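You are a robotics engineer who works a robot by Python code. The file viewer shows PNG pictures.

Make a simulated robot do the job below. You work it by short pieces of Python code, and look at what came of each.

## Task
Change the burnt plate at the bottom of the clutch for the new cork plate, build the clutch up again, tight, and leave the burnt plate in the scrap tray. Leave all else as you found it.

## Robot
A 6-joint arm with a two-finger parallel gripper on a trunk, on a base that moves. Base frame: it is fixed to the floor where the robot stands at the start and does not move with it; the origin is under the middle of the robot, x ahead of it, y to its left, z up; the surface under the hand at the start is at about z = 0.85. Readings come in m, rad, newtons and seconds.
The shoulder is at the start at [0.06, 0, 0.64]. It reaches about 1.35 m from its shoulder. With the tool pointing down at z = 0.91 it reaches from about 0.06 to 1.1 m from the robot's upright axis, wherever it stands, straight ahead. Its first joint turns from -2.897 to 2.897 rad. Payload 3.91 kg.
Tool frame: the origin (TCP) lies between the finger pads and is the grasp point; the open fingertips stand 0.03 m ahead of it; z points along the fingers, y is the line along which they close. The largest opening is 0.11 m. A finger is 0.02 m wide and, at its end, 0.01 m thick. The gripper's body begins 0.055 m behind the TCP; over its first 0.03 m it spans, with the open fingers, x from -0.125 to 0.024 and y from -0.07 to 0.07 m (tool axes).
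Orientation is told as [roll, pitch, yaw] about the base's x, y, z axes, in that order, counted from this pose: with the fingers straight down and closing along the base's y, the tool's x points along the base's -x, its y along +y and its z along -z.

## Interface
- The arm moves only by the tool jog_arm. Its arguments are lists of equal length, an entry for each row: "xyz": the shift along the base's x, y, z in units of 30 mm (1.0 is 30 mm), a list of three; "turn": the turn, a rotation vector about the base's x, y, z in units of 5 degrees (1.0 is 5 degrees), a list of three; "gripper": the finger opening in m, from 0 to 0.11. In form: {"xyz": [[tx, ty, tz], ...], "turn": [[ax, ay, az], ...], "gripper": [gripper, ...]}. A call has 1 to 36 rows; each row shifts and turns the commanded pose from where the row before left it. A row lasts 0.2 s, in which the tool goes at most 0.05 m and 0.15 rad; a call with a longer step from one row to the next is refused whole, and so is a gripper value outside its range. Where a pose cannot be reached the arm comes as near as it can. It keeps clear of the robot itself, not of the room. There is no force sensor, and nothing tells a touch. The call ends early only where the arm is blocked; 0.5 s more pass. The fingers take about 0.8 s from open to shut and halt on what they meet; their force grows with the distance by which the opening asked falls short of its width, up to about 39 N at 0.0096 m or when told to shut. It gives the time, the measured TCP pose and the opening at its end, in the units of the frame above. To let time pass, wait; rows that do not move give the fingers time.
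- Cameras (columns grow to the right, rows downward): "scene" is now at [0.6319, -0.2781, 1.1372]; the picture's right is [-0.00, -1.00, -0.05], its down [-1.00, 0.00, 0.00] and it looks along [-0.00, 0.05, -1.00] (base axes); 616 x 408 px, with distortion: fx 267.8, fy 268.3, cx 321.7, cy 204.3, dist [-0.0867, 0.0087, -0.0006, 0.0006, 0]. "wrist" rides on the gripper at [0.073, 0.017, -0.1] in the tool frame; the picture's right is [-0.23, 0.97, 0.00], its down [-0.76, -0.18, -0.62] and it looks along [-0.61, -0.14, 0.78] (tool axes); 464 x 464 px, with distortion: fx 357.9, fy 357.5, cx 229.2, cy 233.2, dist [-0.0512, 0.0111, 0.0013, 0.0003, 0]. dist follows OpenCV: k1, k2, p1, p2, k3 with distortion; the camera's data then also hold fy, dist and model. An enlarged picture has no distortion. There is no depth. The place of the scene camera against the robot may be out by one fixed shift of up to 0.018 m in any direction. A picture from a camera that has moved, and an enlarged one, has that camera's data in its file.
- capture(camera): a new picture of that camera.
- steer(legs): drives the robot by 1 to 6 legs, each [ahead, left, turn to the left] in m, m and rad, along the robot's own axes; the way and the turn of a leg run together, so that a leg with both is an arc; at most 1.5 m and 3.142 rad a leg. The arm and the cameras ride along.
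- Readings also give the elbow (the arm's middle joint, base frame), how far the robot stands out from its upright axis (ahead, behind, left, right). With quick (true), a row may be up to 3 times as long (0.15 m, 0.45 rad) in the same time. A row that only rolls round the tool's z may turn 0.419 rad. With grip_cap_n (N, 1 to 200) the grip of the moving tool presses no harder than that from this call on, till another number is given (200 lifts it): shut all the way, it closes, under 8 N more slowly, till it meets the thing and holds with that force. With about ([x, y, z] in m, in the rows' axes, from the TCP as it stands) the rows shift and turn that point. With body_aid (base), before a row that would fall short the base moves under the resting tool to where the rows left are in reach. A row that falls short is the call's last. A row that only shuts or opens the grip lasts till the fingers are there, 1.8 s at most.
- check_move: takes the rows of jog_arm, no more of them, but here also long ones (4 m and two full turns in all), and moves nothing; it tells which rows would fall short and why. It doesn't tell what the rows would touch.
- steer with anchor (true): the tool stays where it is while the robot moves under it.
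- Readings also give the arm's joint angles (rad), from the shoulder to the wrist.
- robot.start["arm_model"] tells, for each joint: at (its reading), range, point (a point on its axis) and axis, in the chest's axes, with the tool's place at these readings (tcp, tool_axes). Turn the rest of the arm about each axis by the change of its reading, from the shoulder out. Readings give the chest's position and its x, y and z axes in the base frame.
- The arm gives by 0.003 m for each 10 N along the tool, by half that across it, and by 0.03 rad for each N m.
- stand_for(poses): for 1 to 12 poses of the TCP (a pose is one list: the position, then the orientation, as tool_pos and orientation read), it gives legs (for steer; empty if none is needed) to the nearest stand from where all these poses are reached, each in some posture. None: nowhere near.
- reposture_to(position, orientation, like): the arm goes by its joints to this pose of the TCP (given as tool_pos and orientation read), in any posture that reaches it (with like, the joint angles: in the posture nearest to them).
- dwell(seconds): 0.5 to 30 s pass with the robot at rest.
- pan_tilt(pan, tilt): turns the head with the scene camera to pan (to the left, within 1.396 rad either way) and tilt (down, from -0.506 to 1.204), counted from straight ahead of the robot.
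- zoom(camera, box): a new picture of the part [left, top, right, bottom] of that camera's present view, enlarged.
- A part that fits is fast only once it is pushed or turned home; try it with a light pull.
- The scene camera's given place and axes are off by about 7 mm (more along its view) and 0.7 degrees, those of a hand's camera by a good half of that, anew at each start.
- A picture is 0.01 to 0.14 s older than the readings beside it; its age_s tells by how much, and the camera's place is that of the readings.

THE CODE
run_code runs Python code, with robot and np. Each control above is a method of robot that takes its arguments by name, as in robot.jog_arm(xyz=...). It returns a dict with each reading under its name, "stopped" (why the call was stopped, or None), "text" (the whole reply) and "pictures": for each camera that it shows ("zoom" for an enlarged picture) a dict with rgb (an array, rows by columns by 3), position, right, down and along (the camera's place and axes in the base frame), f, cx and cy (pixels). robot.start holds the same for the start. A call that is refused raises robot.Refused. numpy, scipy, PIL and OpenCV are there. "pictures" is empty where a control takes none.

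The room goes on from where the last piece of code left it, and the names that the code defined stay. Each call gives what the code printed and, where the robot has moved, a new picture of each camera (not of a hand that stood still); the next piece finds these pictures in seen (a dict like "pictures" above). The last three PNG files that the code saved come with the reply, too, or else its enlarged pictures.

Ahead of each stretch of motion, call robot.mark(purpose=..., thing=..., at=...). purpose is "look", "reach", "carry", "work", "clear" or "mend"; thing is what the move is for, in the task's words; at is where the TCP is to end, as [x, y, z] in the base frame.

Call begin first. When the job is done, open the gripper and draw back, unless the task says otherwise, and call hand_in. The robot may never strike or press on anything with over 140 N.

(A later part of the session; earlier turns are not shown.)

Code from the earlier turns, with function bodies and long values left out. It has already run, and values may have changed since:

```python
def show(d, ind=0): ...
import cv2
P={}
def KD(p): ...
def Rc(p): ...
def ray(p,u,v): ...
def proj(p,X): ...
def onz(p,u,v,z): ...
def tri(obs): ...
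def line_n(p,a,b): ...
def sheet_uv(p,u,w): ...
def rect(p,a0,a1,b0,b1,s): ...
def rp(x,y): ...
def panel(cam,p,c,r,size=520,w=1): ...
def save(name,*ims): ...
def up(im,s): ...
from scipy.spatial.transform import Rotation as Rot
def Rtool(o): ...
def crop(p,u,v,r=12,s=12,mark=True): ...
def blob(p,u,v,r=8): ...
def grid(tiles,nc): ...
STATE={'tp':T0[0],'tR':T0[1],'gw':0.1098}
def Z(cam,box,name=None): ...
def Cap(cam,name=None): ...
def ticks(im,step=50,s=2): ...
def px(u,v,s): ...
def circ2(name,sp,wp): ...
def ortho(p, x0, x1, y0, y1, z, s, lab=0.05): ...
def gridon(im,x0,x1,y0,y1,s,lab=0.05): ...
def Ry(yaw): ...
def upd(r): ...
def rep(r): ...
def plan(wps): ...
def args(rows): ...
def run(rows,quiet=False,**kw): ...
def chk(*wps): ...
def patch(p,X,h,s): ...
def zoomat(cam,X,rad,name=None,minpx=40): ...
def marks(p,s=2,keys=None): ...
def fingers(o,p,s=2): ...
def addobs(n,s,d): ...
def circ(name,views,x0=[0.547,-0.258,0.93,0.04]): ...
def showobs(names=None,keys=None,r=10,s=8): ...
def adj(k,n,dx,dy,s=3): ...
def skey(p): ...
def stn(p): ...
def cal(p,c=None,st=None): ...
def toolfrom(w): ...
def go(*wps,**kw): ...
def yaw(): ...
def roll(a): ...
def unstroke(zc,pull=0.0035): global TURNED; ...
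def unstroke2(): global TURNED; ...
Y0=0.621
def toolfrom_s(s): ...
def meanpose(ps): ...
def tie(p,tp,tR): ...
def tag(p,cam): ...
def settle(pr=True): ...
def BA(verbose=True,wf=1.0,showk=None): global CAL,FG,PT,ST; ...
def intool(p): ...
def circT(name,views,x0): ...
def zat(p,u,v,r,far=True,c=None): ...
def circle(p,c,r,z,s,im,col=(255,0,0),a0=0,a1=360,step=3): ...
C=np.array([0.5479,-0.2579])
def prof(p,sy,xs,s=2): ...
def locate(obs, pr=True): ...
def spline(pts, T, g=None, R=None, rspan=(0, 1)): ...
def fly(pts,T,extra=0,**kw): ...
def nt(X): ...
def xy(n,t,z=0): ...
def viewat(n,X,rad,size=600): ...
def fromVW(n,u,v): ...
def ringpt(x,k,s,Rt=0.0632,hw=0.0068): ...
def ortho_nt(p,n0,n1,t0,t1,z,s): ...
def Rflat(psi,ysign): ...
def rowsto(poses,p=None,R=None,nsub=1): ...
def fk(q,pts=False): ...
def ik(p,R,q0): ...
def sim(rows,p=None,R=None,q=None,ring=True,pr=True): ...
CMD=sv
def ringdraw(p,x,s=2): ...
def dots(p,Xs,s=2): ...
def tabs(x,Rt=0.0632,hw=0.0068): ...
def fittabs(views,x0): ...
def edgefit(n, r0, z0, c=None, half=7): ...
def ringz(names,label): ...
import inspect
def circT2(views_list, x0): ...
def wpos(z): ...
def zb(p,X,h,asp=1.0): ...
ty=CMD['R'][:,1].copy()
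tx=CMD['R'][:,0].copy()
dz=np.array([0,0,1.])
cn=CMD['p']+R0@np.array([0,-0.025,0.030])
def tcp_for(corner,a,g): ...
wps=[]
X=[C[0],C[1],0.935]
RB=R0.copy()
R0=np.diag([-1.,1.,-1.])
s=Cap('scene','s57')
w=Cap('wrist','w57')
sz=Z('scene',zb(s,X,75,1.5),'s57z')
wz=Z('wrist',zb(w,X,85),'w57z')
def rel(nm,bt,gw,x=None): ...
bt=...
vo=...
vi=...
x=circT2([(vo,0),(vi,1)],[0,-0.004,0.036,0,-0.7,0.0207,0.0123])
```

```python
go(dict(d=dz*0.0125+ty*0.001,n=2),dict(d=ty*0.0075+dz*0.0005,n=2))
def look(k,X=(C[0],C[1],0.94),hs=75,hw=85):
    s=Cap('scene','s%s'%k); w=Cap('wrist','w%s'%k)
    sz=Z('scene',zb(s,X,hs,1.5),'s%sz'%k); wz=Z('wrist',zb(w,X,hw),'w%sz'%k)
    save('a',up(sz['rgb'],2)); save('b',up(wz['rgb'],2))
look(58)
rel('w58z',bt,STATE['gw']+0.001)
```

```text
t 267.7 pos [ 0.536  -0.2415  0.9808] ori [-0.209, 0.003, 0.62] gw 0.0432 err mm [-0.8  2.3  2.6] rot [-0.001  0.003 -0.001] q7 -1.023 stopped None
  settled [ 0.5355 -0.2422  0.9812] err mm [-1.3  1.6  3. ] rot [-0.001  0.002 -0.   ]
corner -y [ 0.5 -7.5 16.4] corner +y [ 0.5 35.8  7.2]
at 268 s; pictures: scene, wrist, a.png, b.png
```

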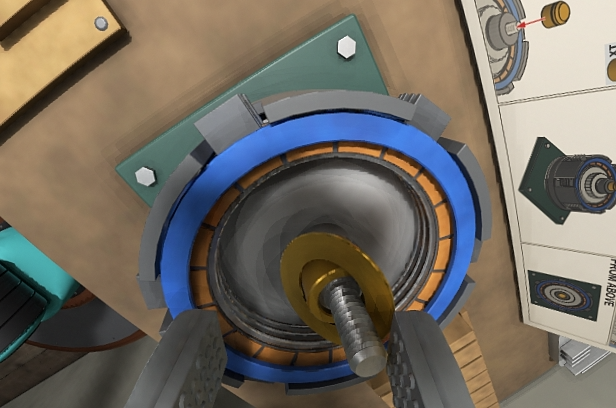

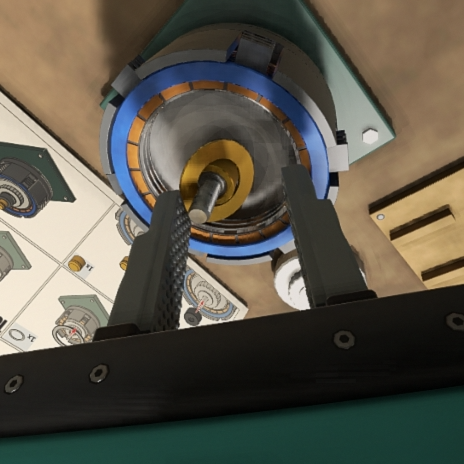

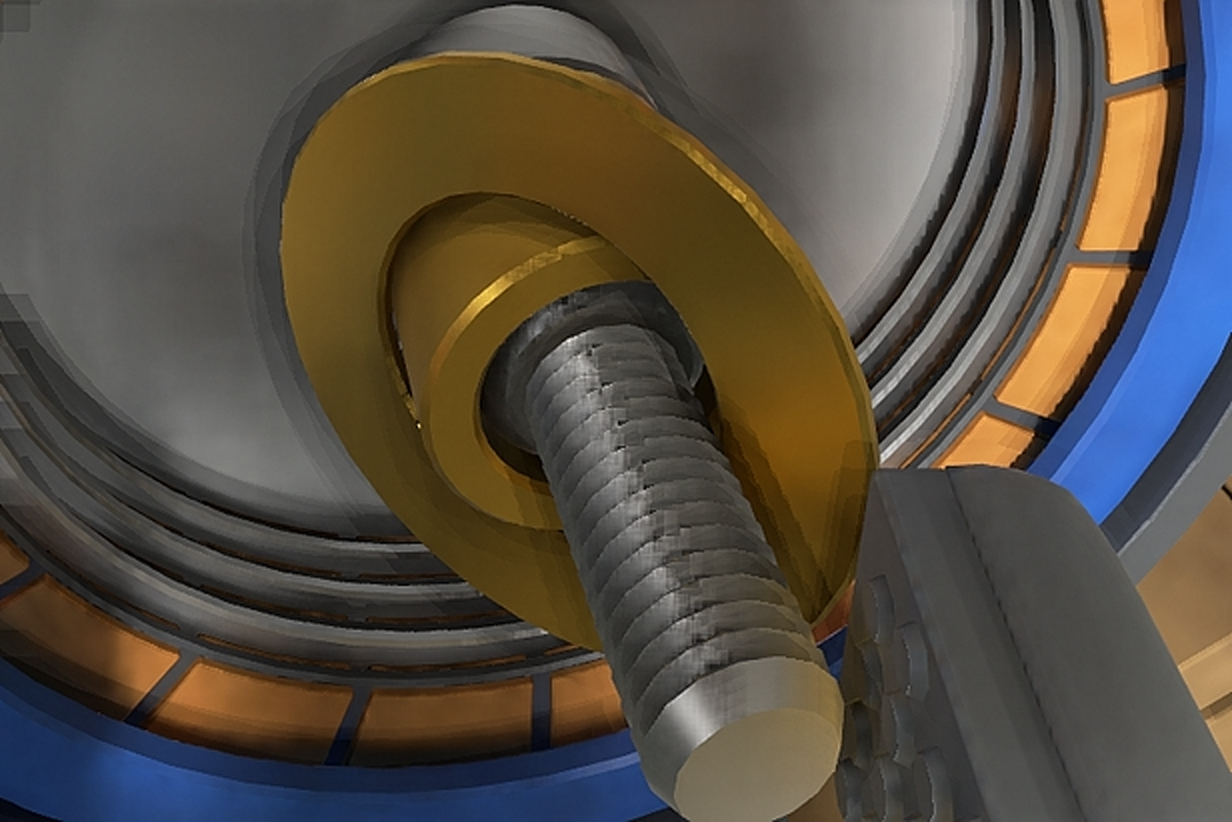

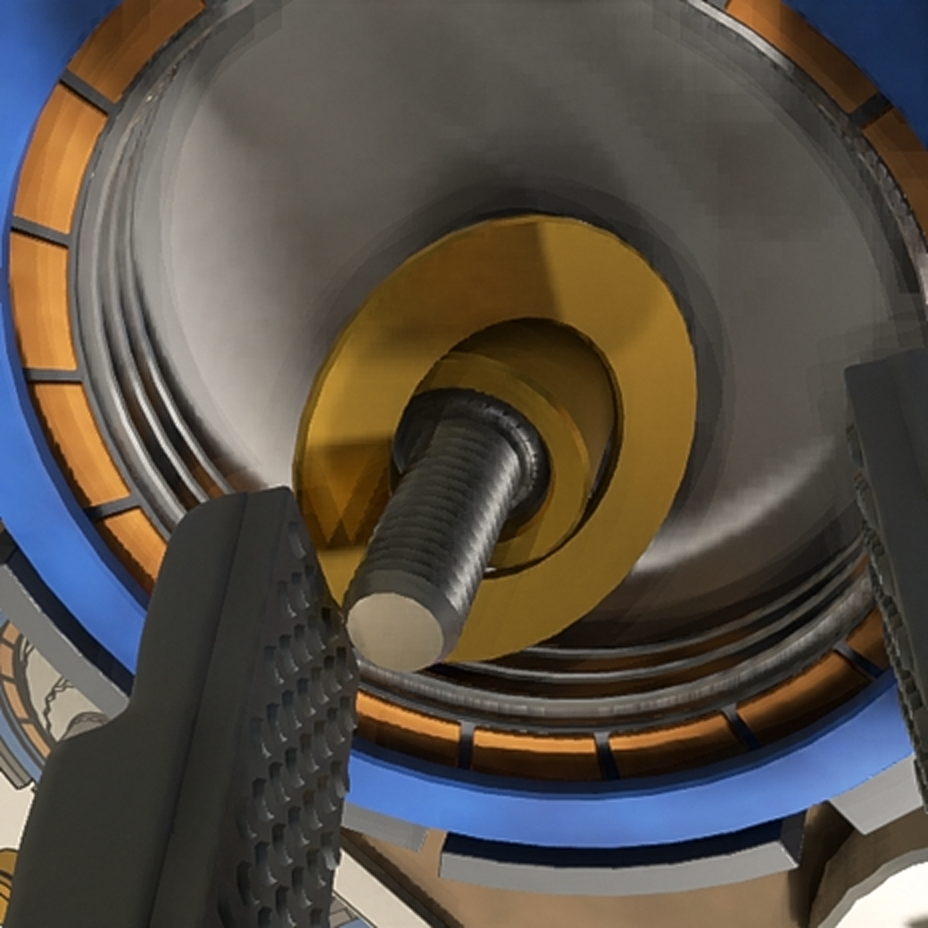

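```python
bt2=circ('bush top',[('s58z',2,[(430,420),(455,345),(510,285),(585,247),(460,490),(530,524)]),('w58z',2,[(470,360),(540,400),(580,470),(570,530),(520,562)])],[0.548,-0.258,0.94,0.0108])
rel('w58z',bt2,STATE['gw']+0.001)
go(dict(d=-dz*0.003-ty*0.0007,n=1),dict(d=-dz*0.0098-ty*0.0046,n=5))
look(59)
rel('w59z',bt,STATE['gw']+0.001)
```

```text
bush top [ 0.5479 -0.2585  0.9396  0.0111] 0.0004
corner -y [ 0.7 -7.4 16.8] corner +y [ 0.7 35.8  7.6]
t 269.3 pos [ 0.5383 -0.2458  0.9673] ori [-0.206, 0.002, 0.621] gw 0.0416 err mm [-1.6  2.3  1.9] rot [ 0.002  0.004 -0.   ] q7 -1.025 stopped None
  settled [ 0.5382 -0.2459  0.968 ] err mm [-1.7  2.2  2.6] rot [ 0.     0.003 -0.001]
corner -y [  0.5 -11.2   3. ] corner +y [ 0.5 30.4 -5.8]
at 269 s; pictures: scene, wrist, a.png, b.png
```

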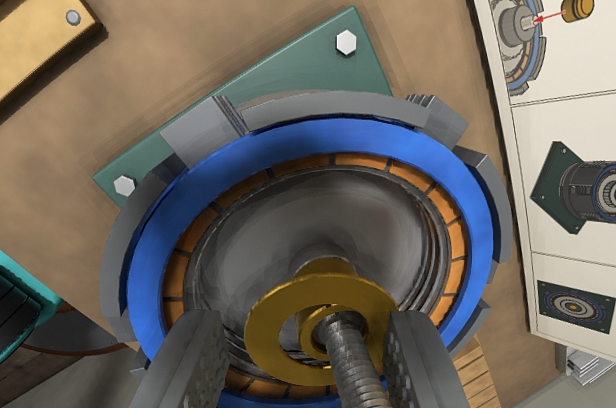

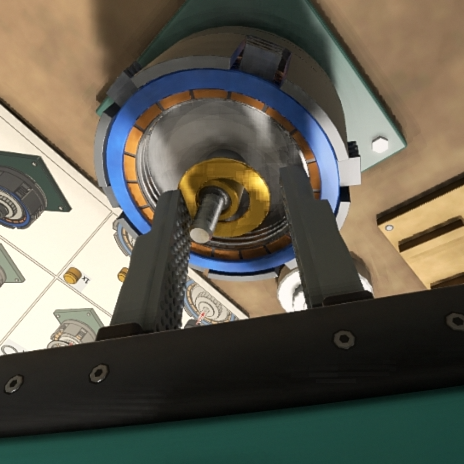

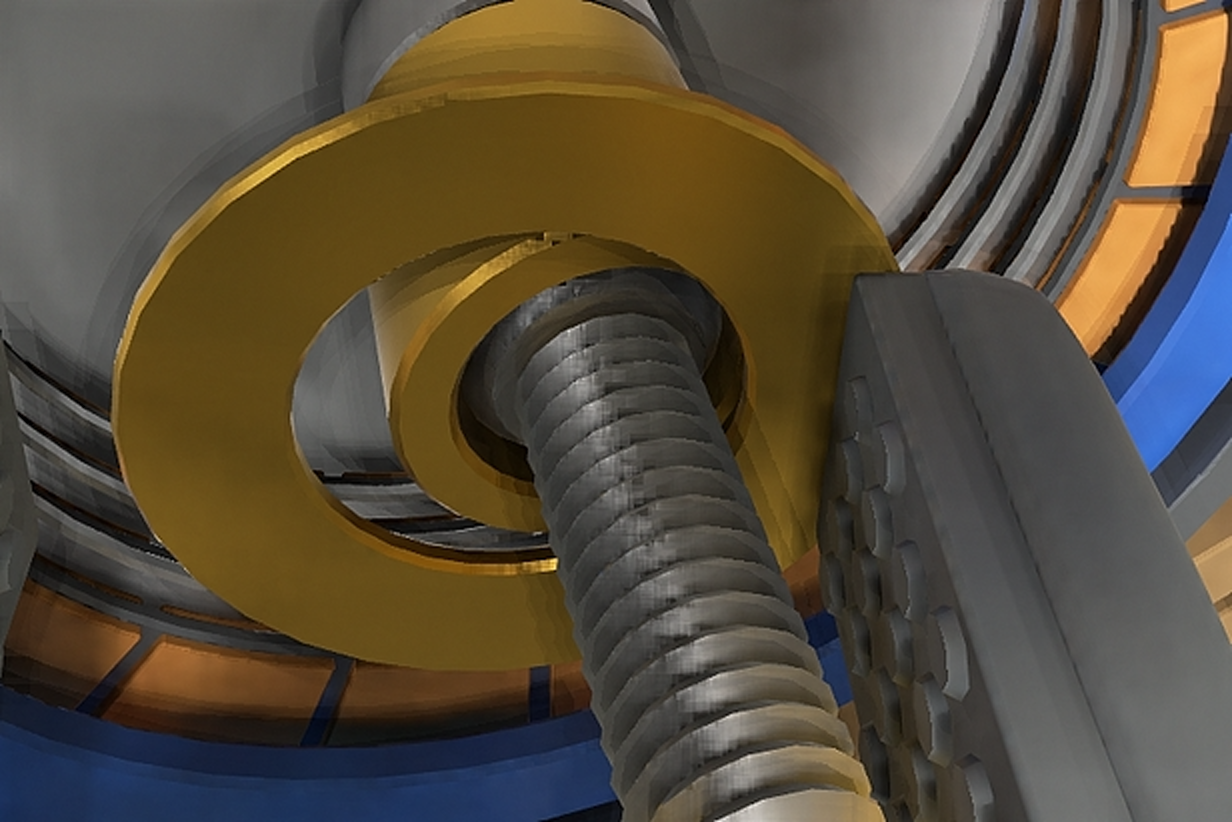

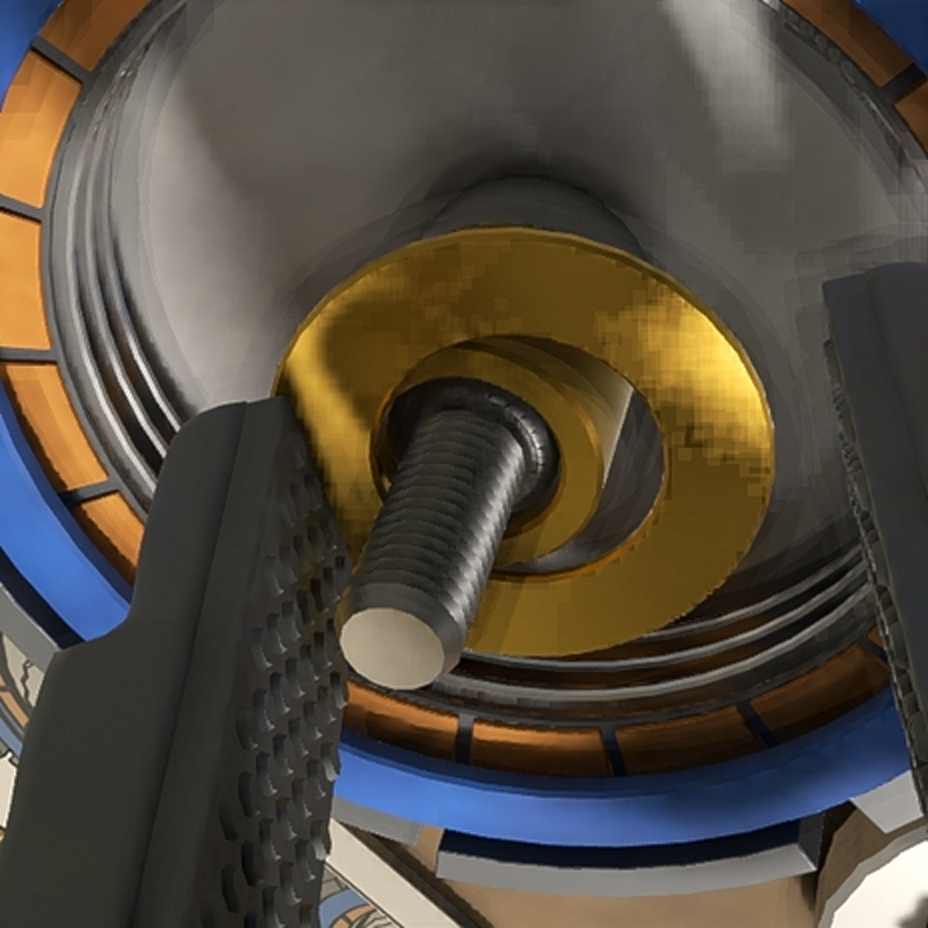

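```python
vo=[('s59z',2,[(118,400),(150,290),(290,165),(520,96),(740,125),(850,210),(170,550),(300,640),(480,668)]),
    ('w59z',2,[(771,450),(725,335),(620,260),(480,234),(340,300),(290,360),(560,655),(720,585)])]
vi=[('s59z',2,[(289,415),(340,310),(540,233),(690,275),(756,380),(400,548),(530,574)]),('w59z',2,[(510,335),(620,378),(670,460),(620,560),(370,440),(410,372)])]
x=circT2([(vo,0),(vi,1)],[0,-0.004,0.03,0,0.1,0.0207,0.0123]); rel('w59z',bt,STATE['gw']+0.001,x)
q=cal(P['w59z']); n=np.array([x[3],x[4],1.]); n/=np.linalg.norm(n); u=np.array([0,1.,0])-n*n[1]; u/=np.linalg.norm(u)
e=x[:3]+0.0207*u; print('far edge in tool',e)
if e[2]<0.0285:
    go(dict(d=-ty*0.002,n=2),dict(d=-ty*0.0005,g=0.037,n=2),dict(d=-ty*0.0065,n=5))
    look(60,X=(C[0],C[1],0.93))
```

```text
[-0.0008 -0.0049  0.0291 -0.0019  0.0762  0.0205  0.0122] 0.0005 [ 0.1  0.2 -0.  -0.   0.1 -0.4  0.1  0.2 -0.1 -0.2 -0.1 -0.   0.5 -0.2 -0.  -0.1 -0.1 -0.   0.1  0.1 -0.1 -0.1 -0.5  0.3  0.  -0.5  0.   0.3  0.3  0. ]
corner -y [  0.5 -11.2   3. ] corner +y [ 0.5 30.4 -5.8]
tilt 7.6 centre [-0.2  5.   0.5] high [ -0.1 -15.5   3.2] low [-0.4 25.5 -2.2]
far edge in tool [-0.0008  0.0157  0.0275]
t 272.2 pos [ 0.5437 -0.2522  0.9683] ori [-0.21, 0.003, 0.62] gw 0.0362 err mm [-1.4  3.2  2.9] rot [-0.002  0.002 -0.001] q7 -1.031 stopped None
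  settled [ 0.543  -0.2524  0.9679] err mm [-2.1  3.   2.6] rot [-0.002  0.003 -0.001]
at 272 s; pictures: scene, wrist, a.png, b.png
```

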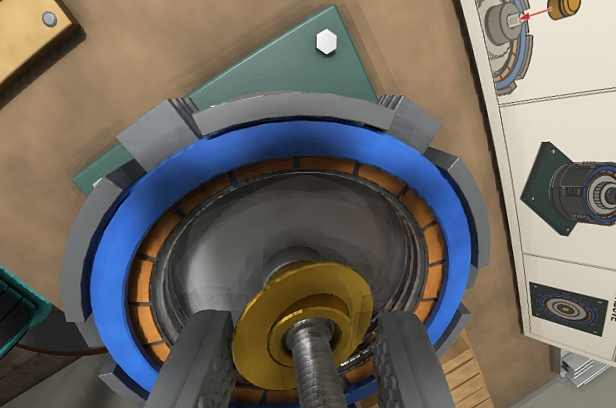

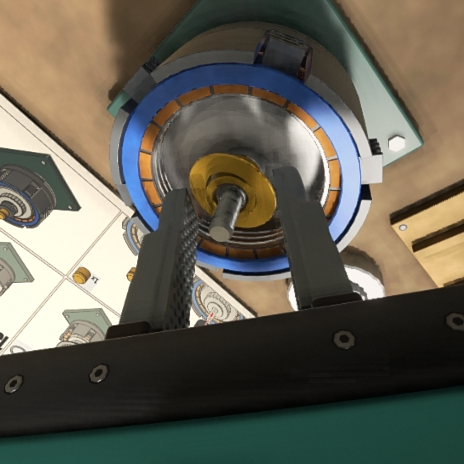

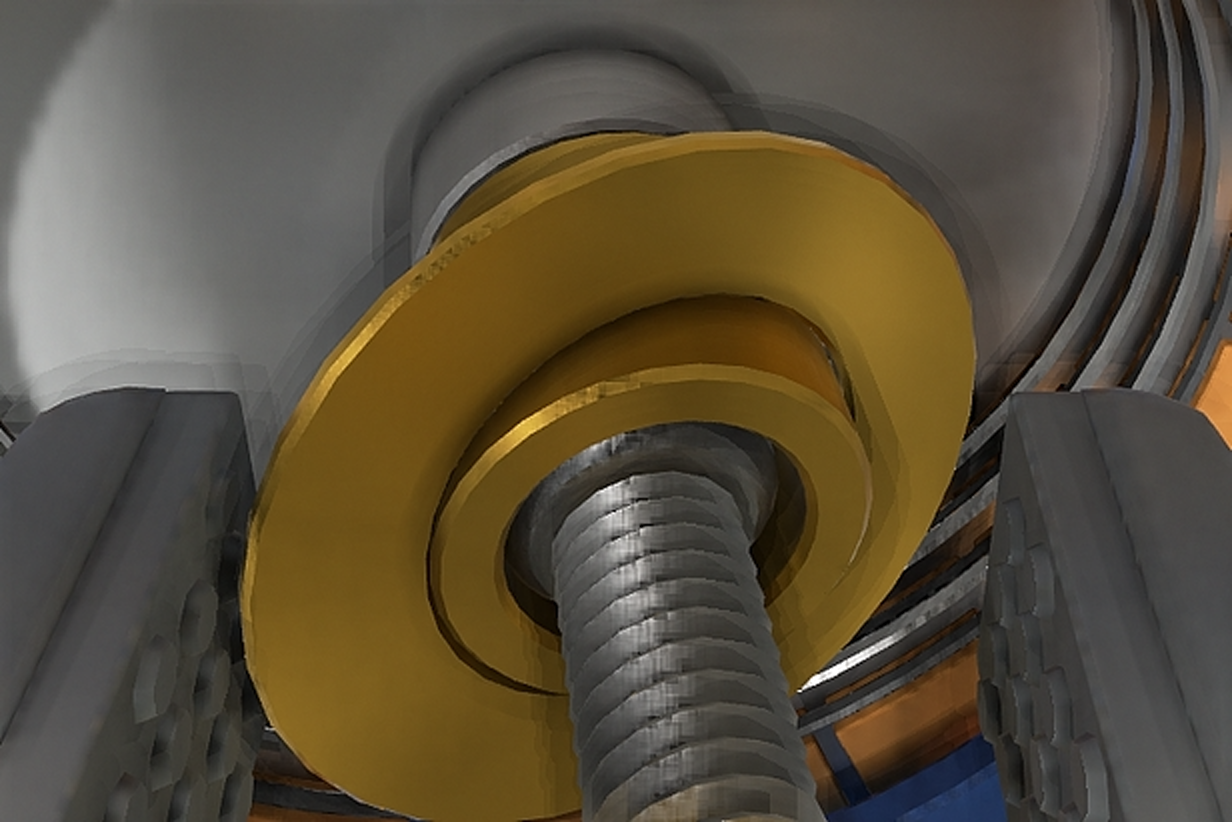

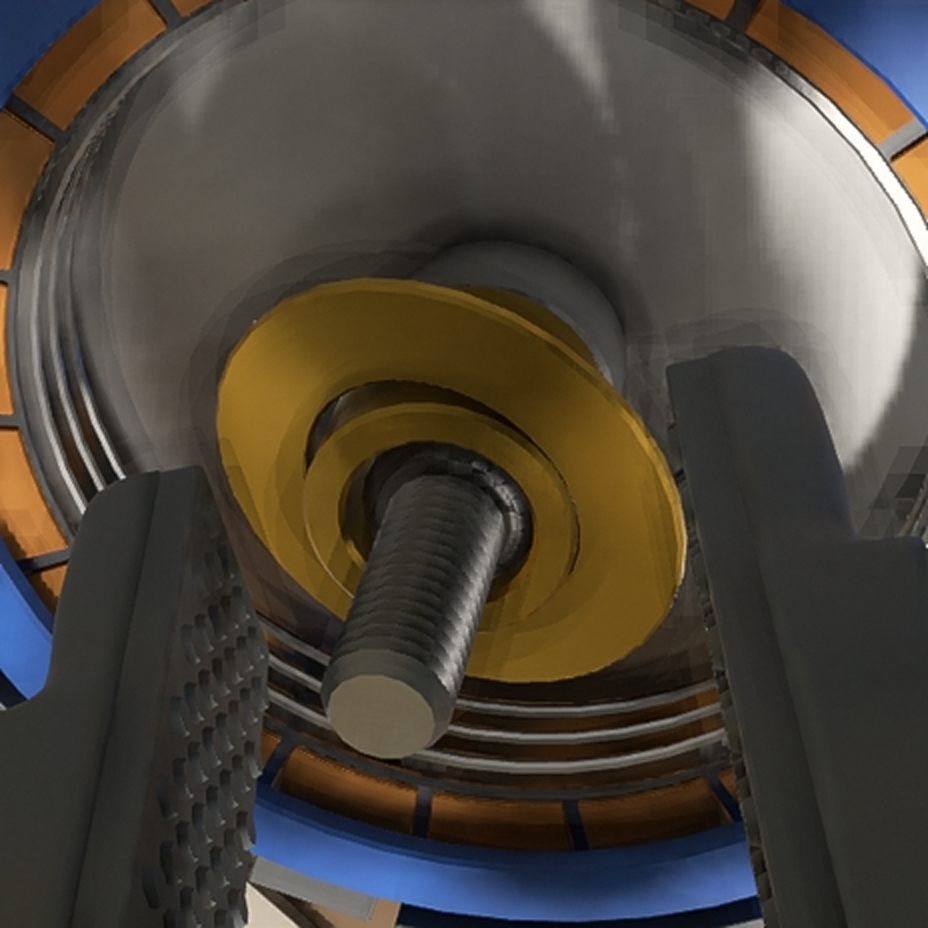

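```python
vo=[('s60z',2,[(251,600),(285,460),(400,305),(560,182),(740,138),(880,175),(968,310),(950,480),(850,640),(300,770),(420,815)]),
    ('w60z',2,[(217,410),(250,330),(350,280),(480,305),(600,395),(670,500),(670,610),(540,682),(280,560)])]
vi=[('s60z',2,[(426,570),(455,470),(560,350),(720,295),(820,335),(856,410),(470,670)]),('w60z',2,[(305,455),(340,395),(400,380),(500,420),(565,490),(577,550)])]
x=circT2([(vo,0),(vi,1)],[0,0,0.034,0,0.6,0.0207,0.0123])
bt3=circ('bush top',[('s60z',2,[(442,560),(470,480),(560,412),(700,378),(810,400),(863,490),(500,665)]),('w60z',2,[(308,500),(340,435),(420,407),(510,440),(565,520)])],[0.548,-0.258,0.94,0.0108])
rel('w60z',bt3,STATE['gw']+0.001,x)
```

```text
[ 0.0002 -0.0012  0.0324  0.0892  0.5006  0.0208  0.0122] 0.0006 [-0.   0.2 -0.   0.3  0.  -0.3 -0.4 -0.1 -0.   0.3 -0.6  0.2 -0.   0.6  0.4 -0.4 -0.2  0.  -0.1  0.2  0.4  0.3  0.2 -0.2 -0.4  0.1  0.3  0.4 -0.  -0.1 -0.6
 -0.3 -0.1]
bush top [ 0.5475 -0.2586  0.9395  0.0109] 0.0005
corner -y [  0.1 -16.9   3. ] corner +y [ 0.1 19.5 -4.8]
tilt 15.3 centre [ 0.4 -0.3 -3. ] high [ 6.6 18.6  2.5] low [ -5.9 -19.3  -8.5]
at 272 s; pictures: none, as the robot has not moved
```

```python
robot.mark(purpose='clear',thing='brass washer',at=[0.552,-0.252,1.01])
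go(dict(g=0.05,d=ty*0.001,n=2),dict(p=[C[0]+0.002,C[1]+0.002,1.007],R=Ry(Y0),v=0.08,ease=True))
look(61,X=(C[0],C[1],0.925),hs=60,hw=70)
```

```text
t 274.1 pos [ 0.5499 -0.2544  1.0085] ori [-0.003, -0.005, 0.622] gw 0.05 err mm [0.  1.5 1.5] rot [ 0.    -0.006  0.001] q7 -1.103 stopped None
  settled [ 0.5494 -0.2554  1.0087] err mm [-0.5  0.5  1.7] rot [-0.002 -0.006  0.   ]
at 274 s; pictures: scene, wrist, a.png, b.png
```

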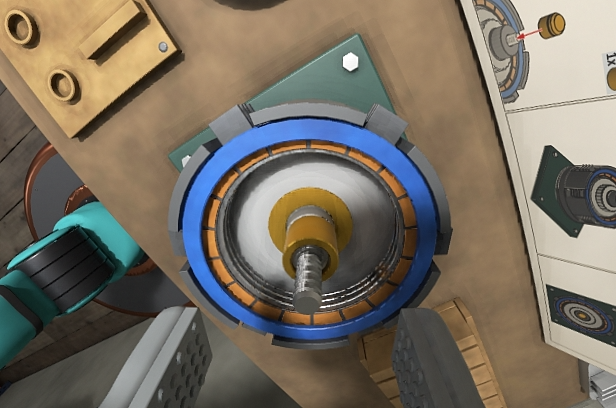

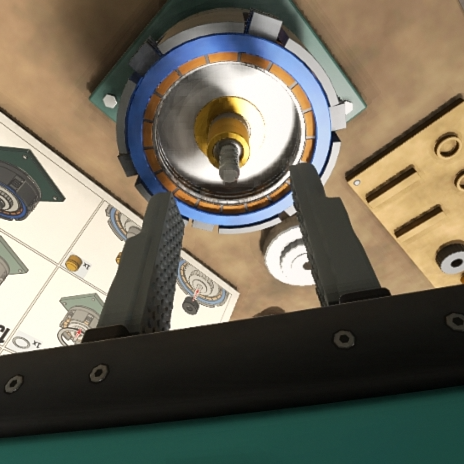

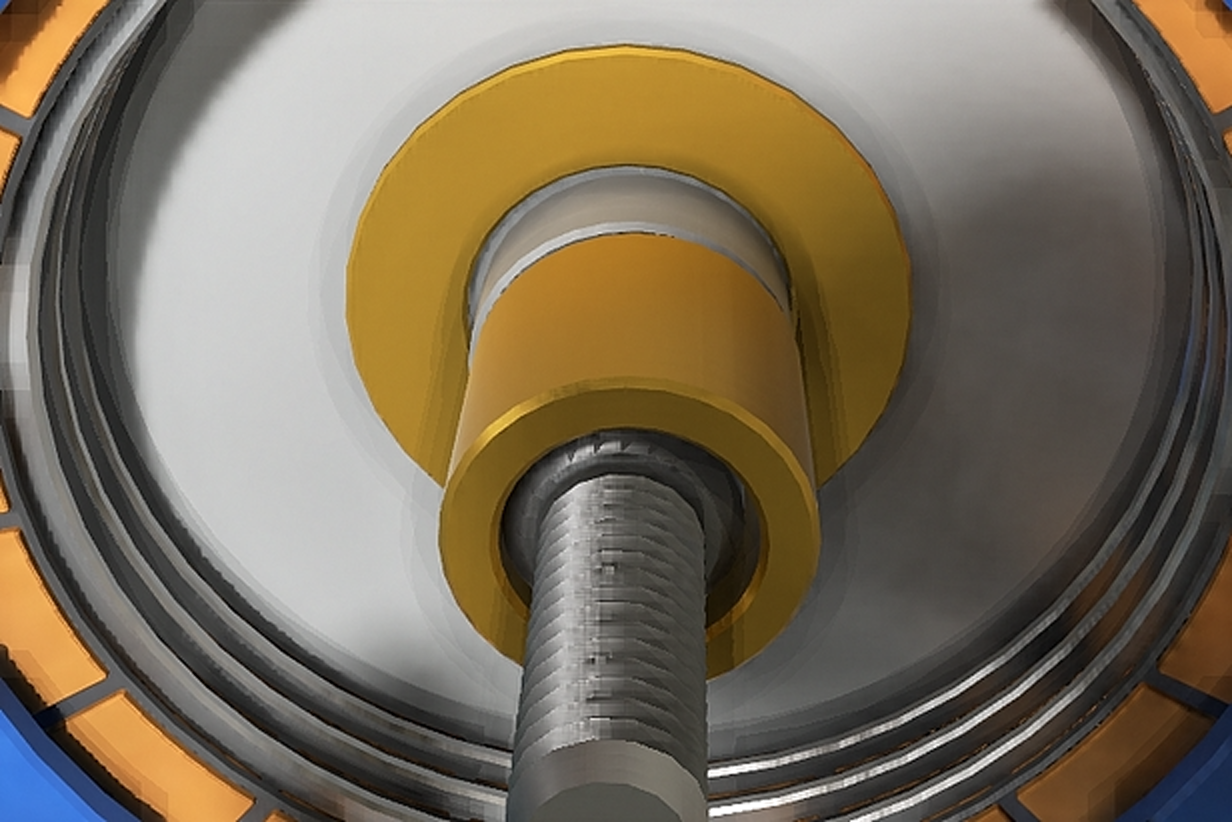

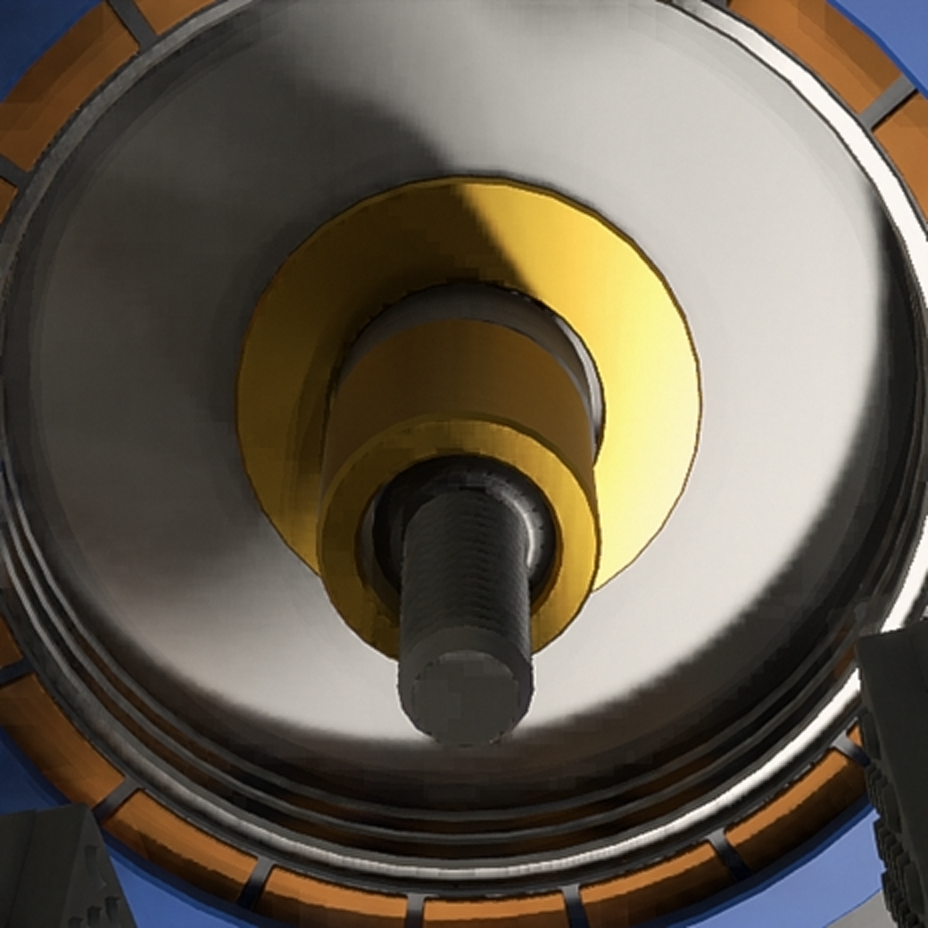

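```python
circ('washer',[('s61z',2,[(347,290),(400,150),(520,70),(630,52),(760,85),(870,180),(910,310),(860,440),(400,445)]),('w61z',2,[(238,400),(290,265),(400,190),(480,182),(600,222),(680,320),(698,410),(650,545),(290,540)])],[0.548,-0.258,0.913,0.0207])
circ('bush top',[('s61z',2,[(449,530),(480,445),(560,395),(630,387),(730,410),(810,500),(480,620),(770,635)]),('w61z',2,[(323,550),(360,465),(460,427),(550,460),(594,550),(570,625),(360,630)])],[0.548,-0.258,0.94,0.0108])
s=P['s61']; w=P['w61']; X=(C[0],C[1],0.925)
sz=Z('scene',zb(s,X,100,1.5),'s61y'); wz=Z('wrist',zb(w,X,100),'w61y')
def ovl(p,cs,s=2):
    o=up(p['rgb'],s).copy(); a=np.linspace(0,2*np.pi,90)
    for (x,y,z,r),col in cs:
        uv=(proj(cal(p),np.c_[x+r*np.cos(a),y+r*np.sin(a),z+0*a])+.5)*s-.5
        for q in uv: cv2.circle(o,(int(round(q[0])),int(round(q[1]))),1,col,-1)
    return o
cs=[((0.548,-0.2583,0.9265,0.040),(255,0,0)),((0.548,-0.2583,0.917,0.040),(0,255,0))]
save('a',ovl(sz,cs)); save('b',ovl(wz,cs))
```

```text
washer [ 0.5481 -0.2576  0.9129  0.0206] 0.0003
bush top [ 0.5482 -0.2585  0.9405  0.0108] 0.0003
at 274 s; pictures: a.png, b.png
```

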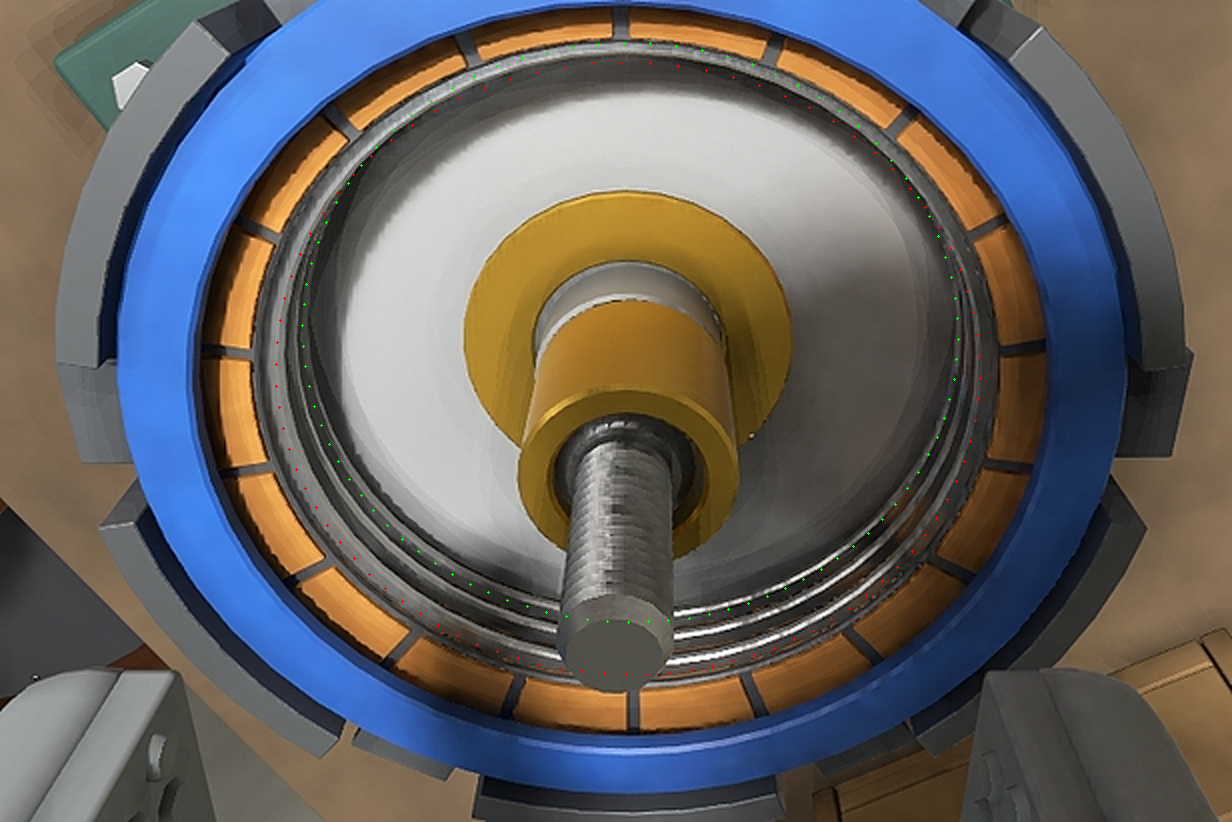

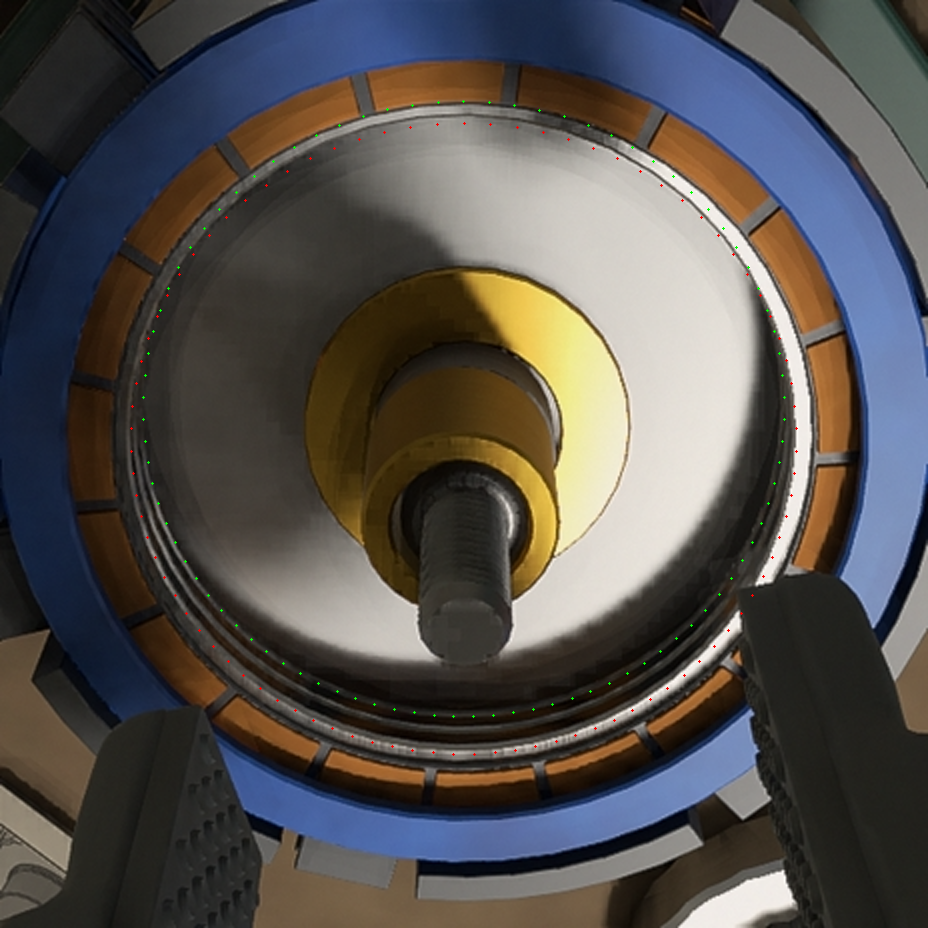

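```python
robot.mark(purpose='reach',thing='hub',at=[0.6527,-0.137,0.9012])
H=np.array([0.6530,-0.1388,0.8985])
fly([(0.60,-0.198,1.0),(H[0]-0.004,H[1]-0.005,0.955),(H[0],H[1],0.925),H],2.4,g=0.066)
look(62,X=(0.6527,-0.137,0.878),hs=85,hw=110)
```

```text
max step 0.03 0.0
t 276.9 pos [ 0.6541 -0.138   0.9021] ori [-0.003, 0.0, 0.621] gw 0.0658 err mm [1.1 0.8 3.6] rot [-0.002 -0.002  0.   ] q7 -0.85 stopped None
  settled [ 0.6541 -0.1385  0.9021] err mm [1.1 0.3 3.6] rot [-0.002 -0.001 -0.001]
at 277 s; pictures: scene, wrist, a.png, b.png
```

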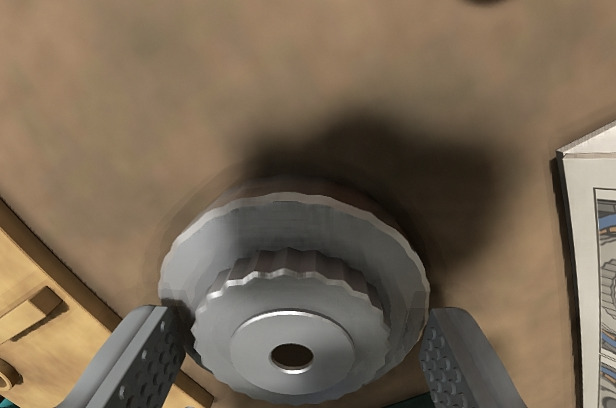

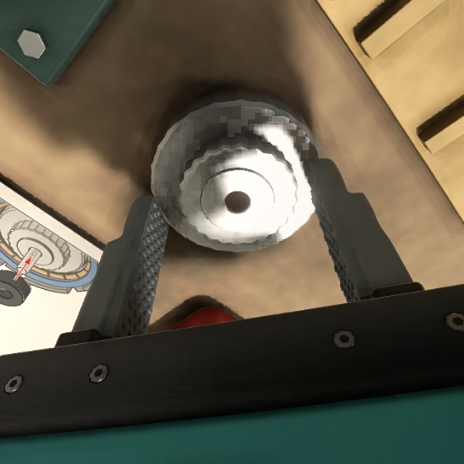

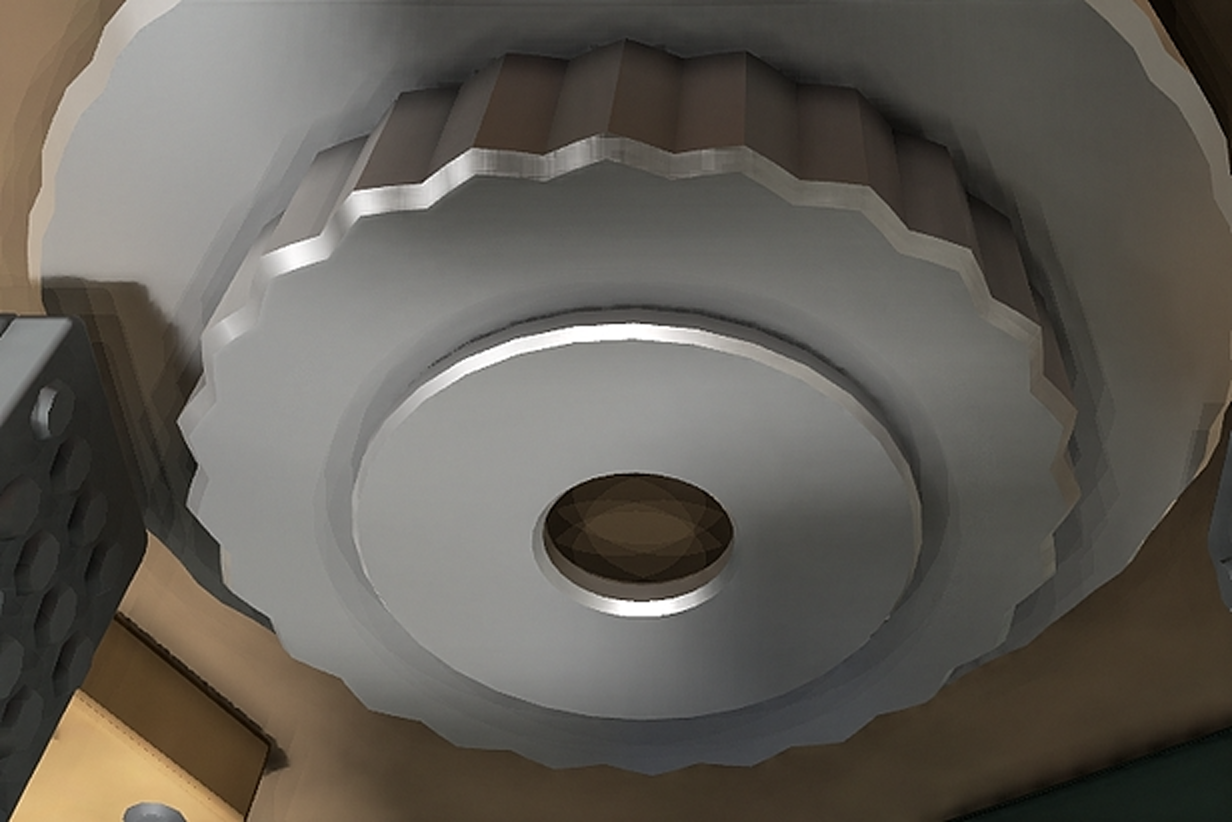

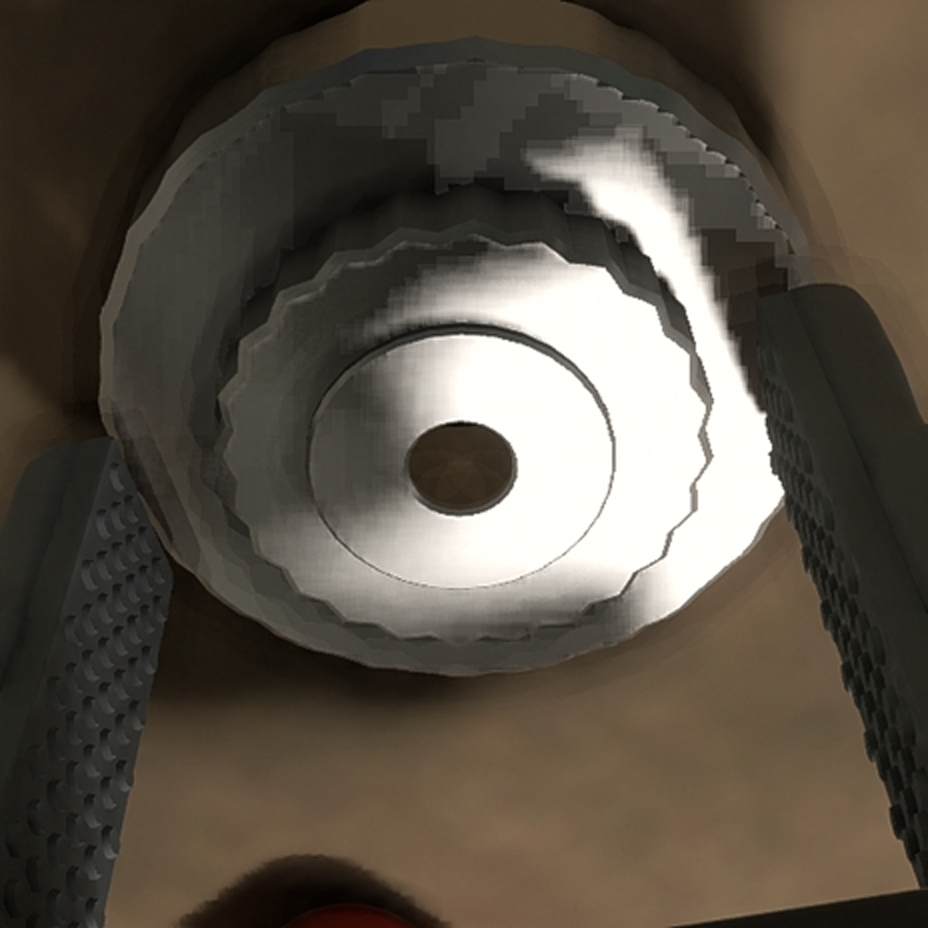

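```python
circT('washer hole',[('s62z',2,[(533,540),(560,490),(637,470),(720,492),(742,540),(700,603),(640,617),(570,598)]),('w62z',2,[(405,468),(462,420),(519,466),(462,518)])],[0,0,0.02,0.006])
circT('washer outer',[('s62z',2,[(357,520),(400,425),(520,355),(635,339),(760,358),(870,430),(914,520),(850,650),(640,719),(440,660)]),('w62z',2,[(313,460),(360,367),(460,334),(570,368),(612,455),(570,550),(462,588),(355,550)])],[0,0,0.02,0.0155])
circT('boss top',[('s62z',2,[(190,430),(235,345),(365,218),(608,160),(860,213),(1030,343),(1068,425),(1050,570),(750,766),(650,774),(555,770),(360,710)]),('w62z',2,[(228,405),(285,295),(400,243),(545,247),(660,310),(708,455),(665,555),(520,637),(390,635),(260,555)])],[0,0,0.023,0.0255])
```

```text
washer hole [0.0008 0.0018 0.0236 0.006 ] 0.0003
washer outer [0.0009 0.0019 0.0237 0.0154] 0.0002
boss top [0.0008 0.0021 0.0255 0.0249] 0.0007
at 277 s; pictures: none, as the robot has not moved
```

```python
go(dict(d=tx*0.0008+ty*0.002-dz*0.003,n=2),dict(g=0.0,n=1),grip_cap_n=200)
print(STATE['gw'])
assert 0.047<STATE['gw']<0.054
robot.mark(purpose='carry',thing='hub',at=[0.548,-0.258,0.9615])
p=CMD['p'].copy(); T=np.array([0.5488,-0.2602,1.0165])
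fly([p+[0,0,0.03],(0.635,-0.16,0.99),(0.585,-0.218,1.028),(T[0]+0.002,T[1]+0.002,1.026),T],3.2)
look(63,X=(C[0],C[1],0.975),hs=110,hw=130)
```

```text
t 278.5 pos [ 0.6495 -0.1354  0.8978] ori [-0.001, 0.0, 0.621] gw 0.0515 err mm [-1.7  2.2  2.3] rot [-0.001 -0.001 -0.   ] q7 -0.848 stopped None
  settled [ 0.6496 -0.1362  0.8983] err mm [-1.6  1.5  2.8] rot [-0.001 -0.     0.   ]
0.0515
max step 0.025 0.0
t 282.1 pos [ 0.5478 -0.2574  1.0169] ori [0.0, 0.002, 0.622] gw 0.0515 err mm [-1.   2.8  0.4] rot [-0.001  0.002  0.001] q7 -1.108 stopped None
  settled [ 0.5474 -0.2581  1.0174] err mm [-1.4  2.1  0.9] rot [-0.     0.001  0.   ]
at 282 s; pictures: scene, wrist, a.png, b.png
```

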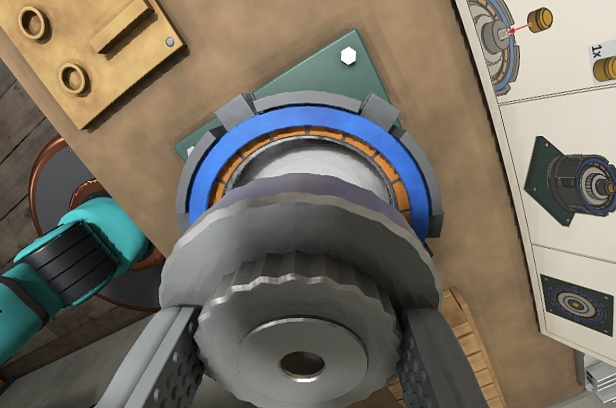

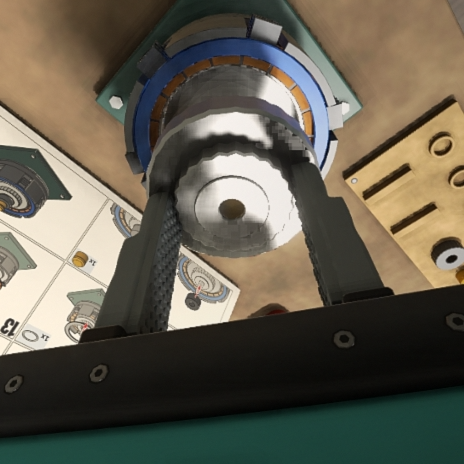

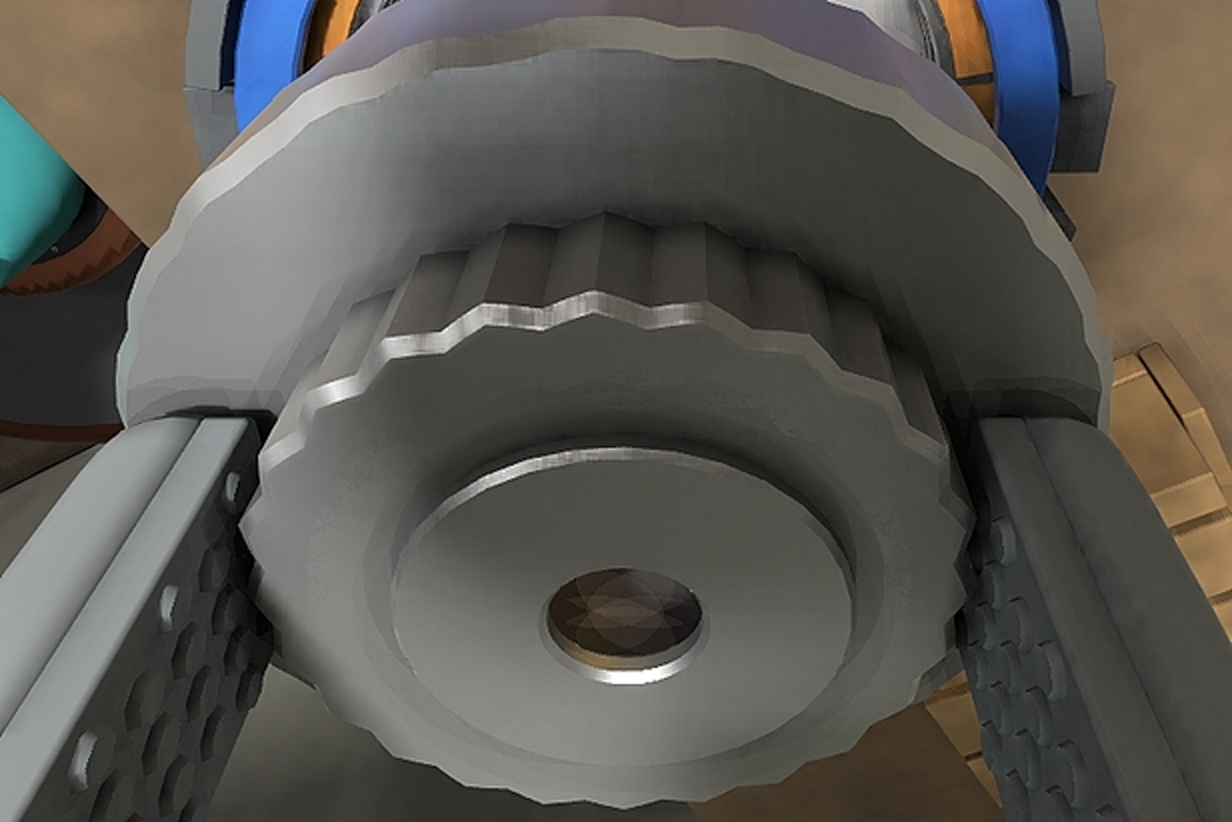

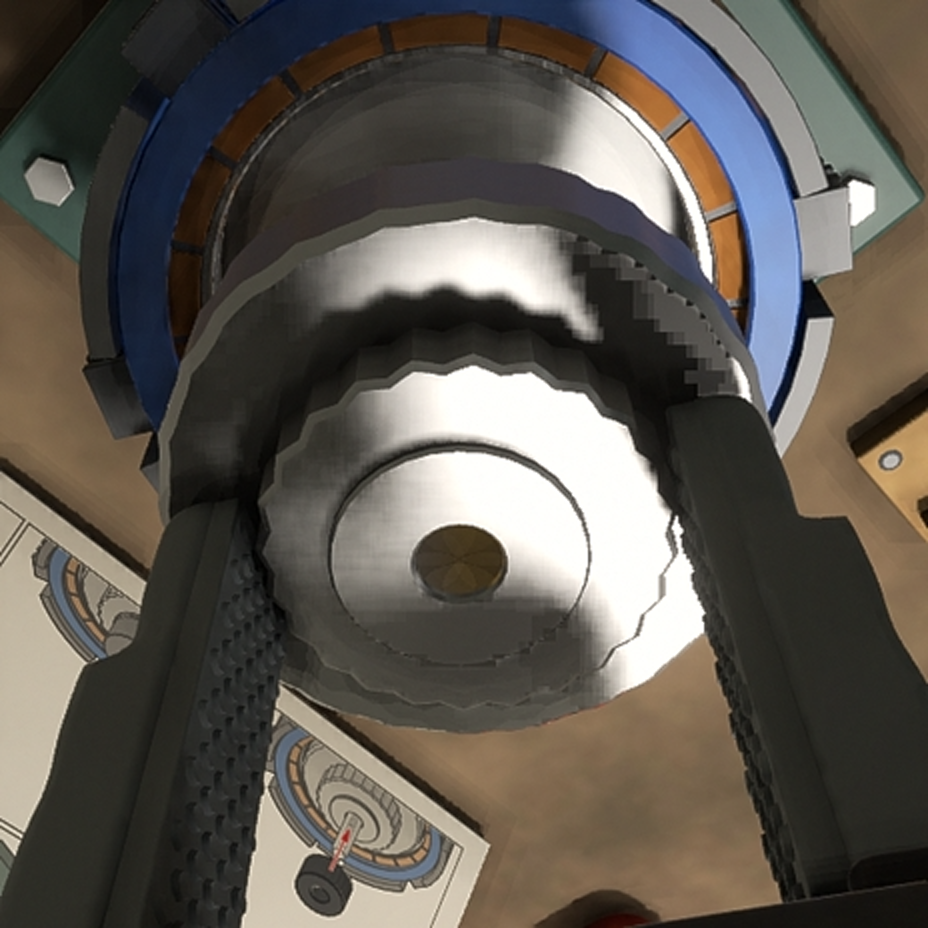

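```python
vh=[('s63z',2,[(539,620),(565,580),(622,565),(688,582),(710,620),(680,670),(625,685),(570,668)]),('w63z',2,[(411,564),(460,524),(509,562),(460,604)])]
vw=[('s63z',2,[(394,610),(430,522),(530,470),(625,459),(730,478),(815,535),(850,615),(790,722),(620,769),(460,725)]),('w63z',2,[(334,555),(375,478),(460,451),(550,480),(586,553),(545,635),(460,665),(370,632)])]
vb=[('s63z',2,[(254,525),(318,408),(488,325),(596,314),(703,323),(880,408),(963,525),(945,645),(750,795),(625,808),(540,803),(380,755)]),('w63z',2,[(268,500),(335,405),(415,372),(530,372),(625,425),(672,520),(640,635),(505,706),(400,701),(315,658)])]
circT('washer hole',vh,[0,0,0.02,0.006]); circT('washer outer',vw,[0,0,0.02,0.0155]); circT('boss top',vb,[0,0,0.023,0.0255])
x=circT2([(vw,0),(vb,1)],[0,0,0.021,0,0,0.0155,0.025])
s=P['s63']; w=P['w63']; save('a',marks(s)); save('b',marks(w))
```

```text
washer hole [-0.0004 -0.001   0.0206  0.0059] 0.0003
washer outer [-0.0002 -0.0008  0.0205  0.0155] 0.0005
boss top [-0.0004  0.0001  0.0224  0.0249] 0.0006
[-0.0003 -0.0004  0.0215 -0.0123  0.0024  0.0157  0.0248] 0.0023 [-0.4 -0.7 -1.1 -1.  -0.7 -0.4  0.4  1.9  2.3  1.5  0.2 -0.3 -0.9 -1.  -1.  -0.2  0.8  0.6  0.1  1.   1.3  1.2  1.2  0.2 -0.4 -1.4 -1.  -1.5 -1.3 -0.4 -0.2
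  0.4  0.4  0.7  0.6  0.3  0.4 -0.7 -0.7 -0.2]
at 282 s; pictures: a.png, b.png
```

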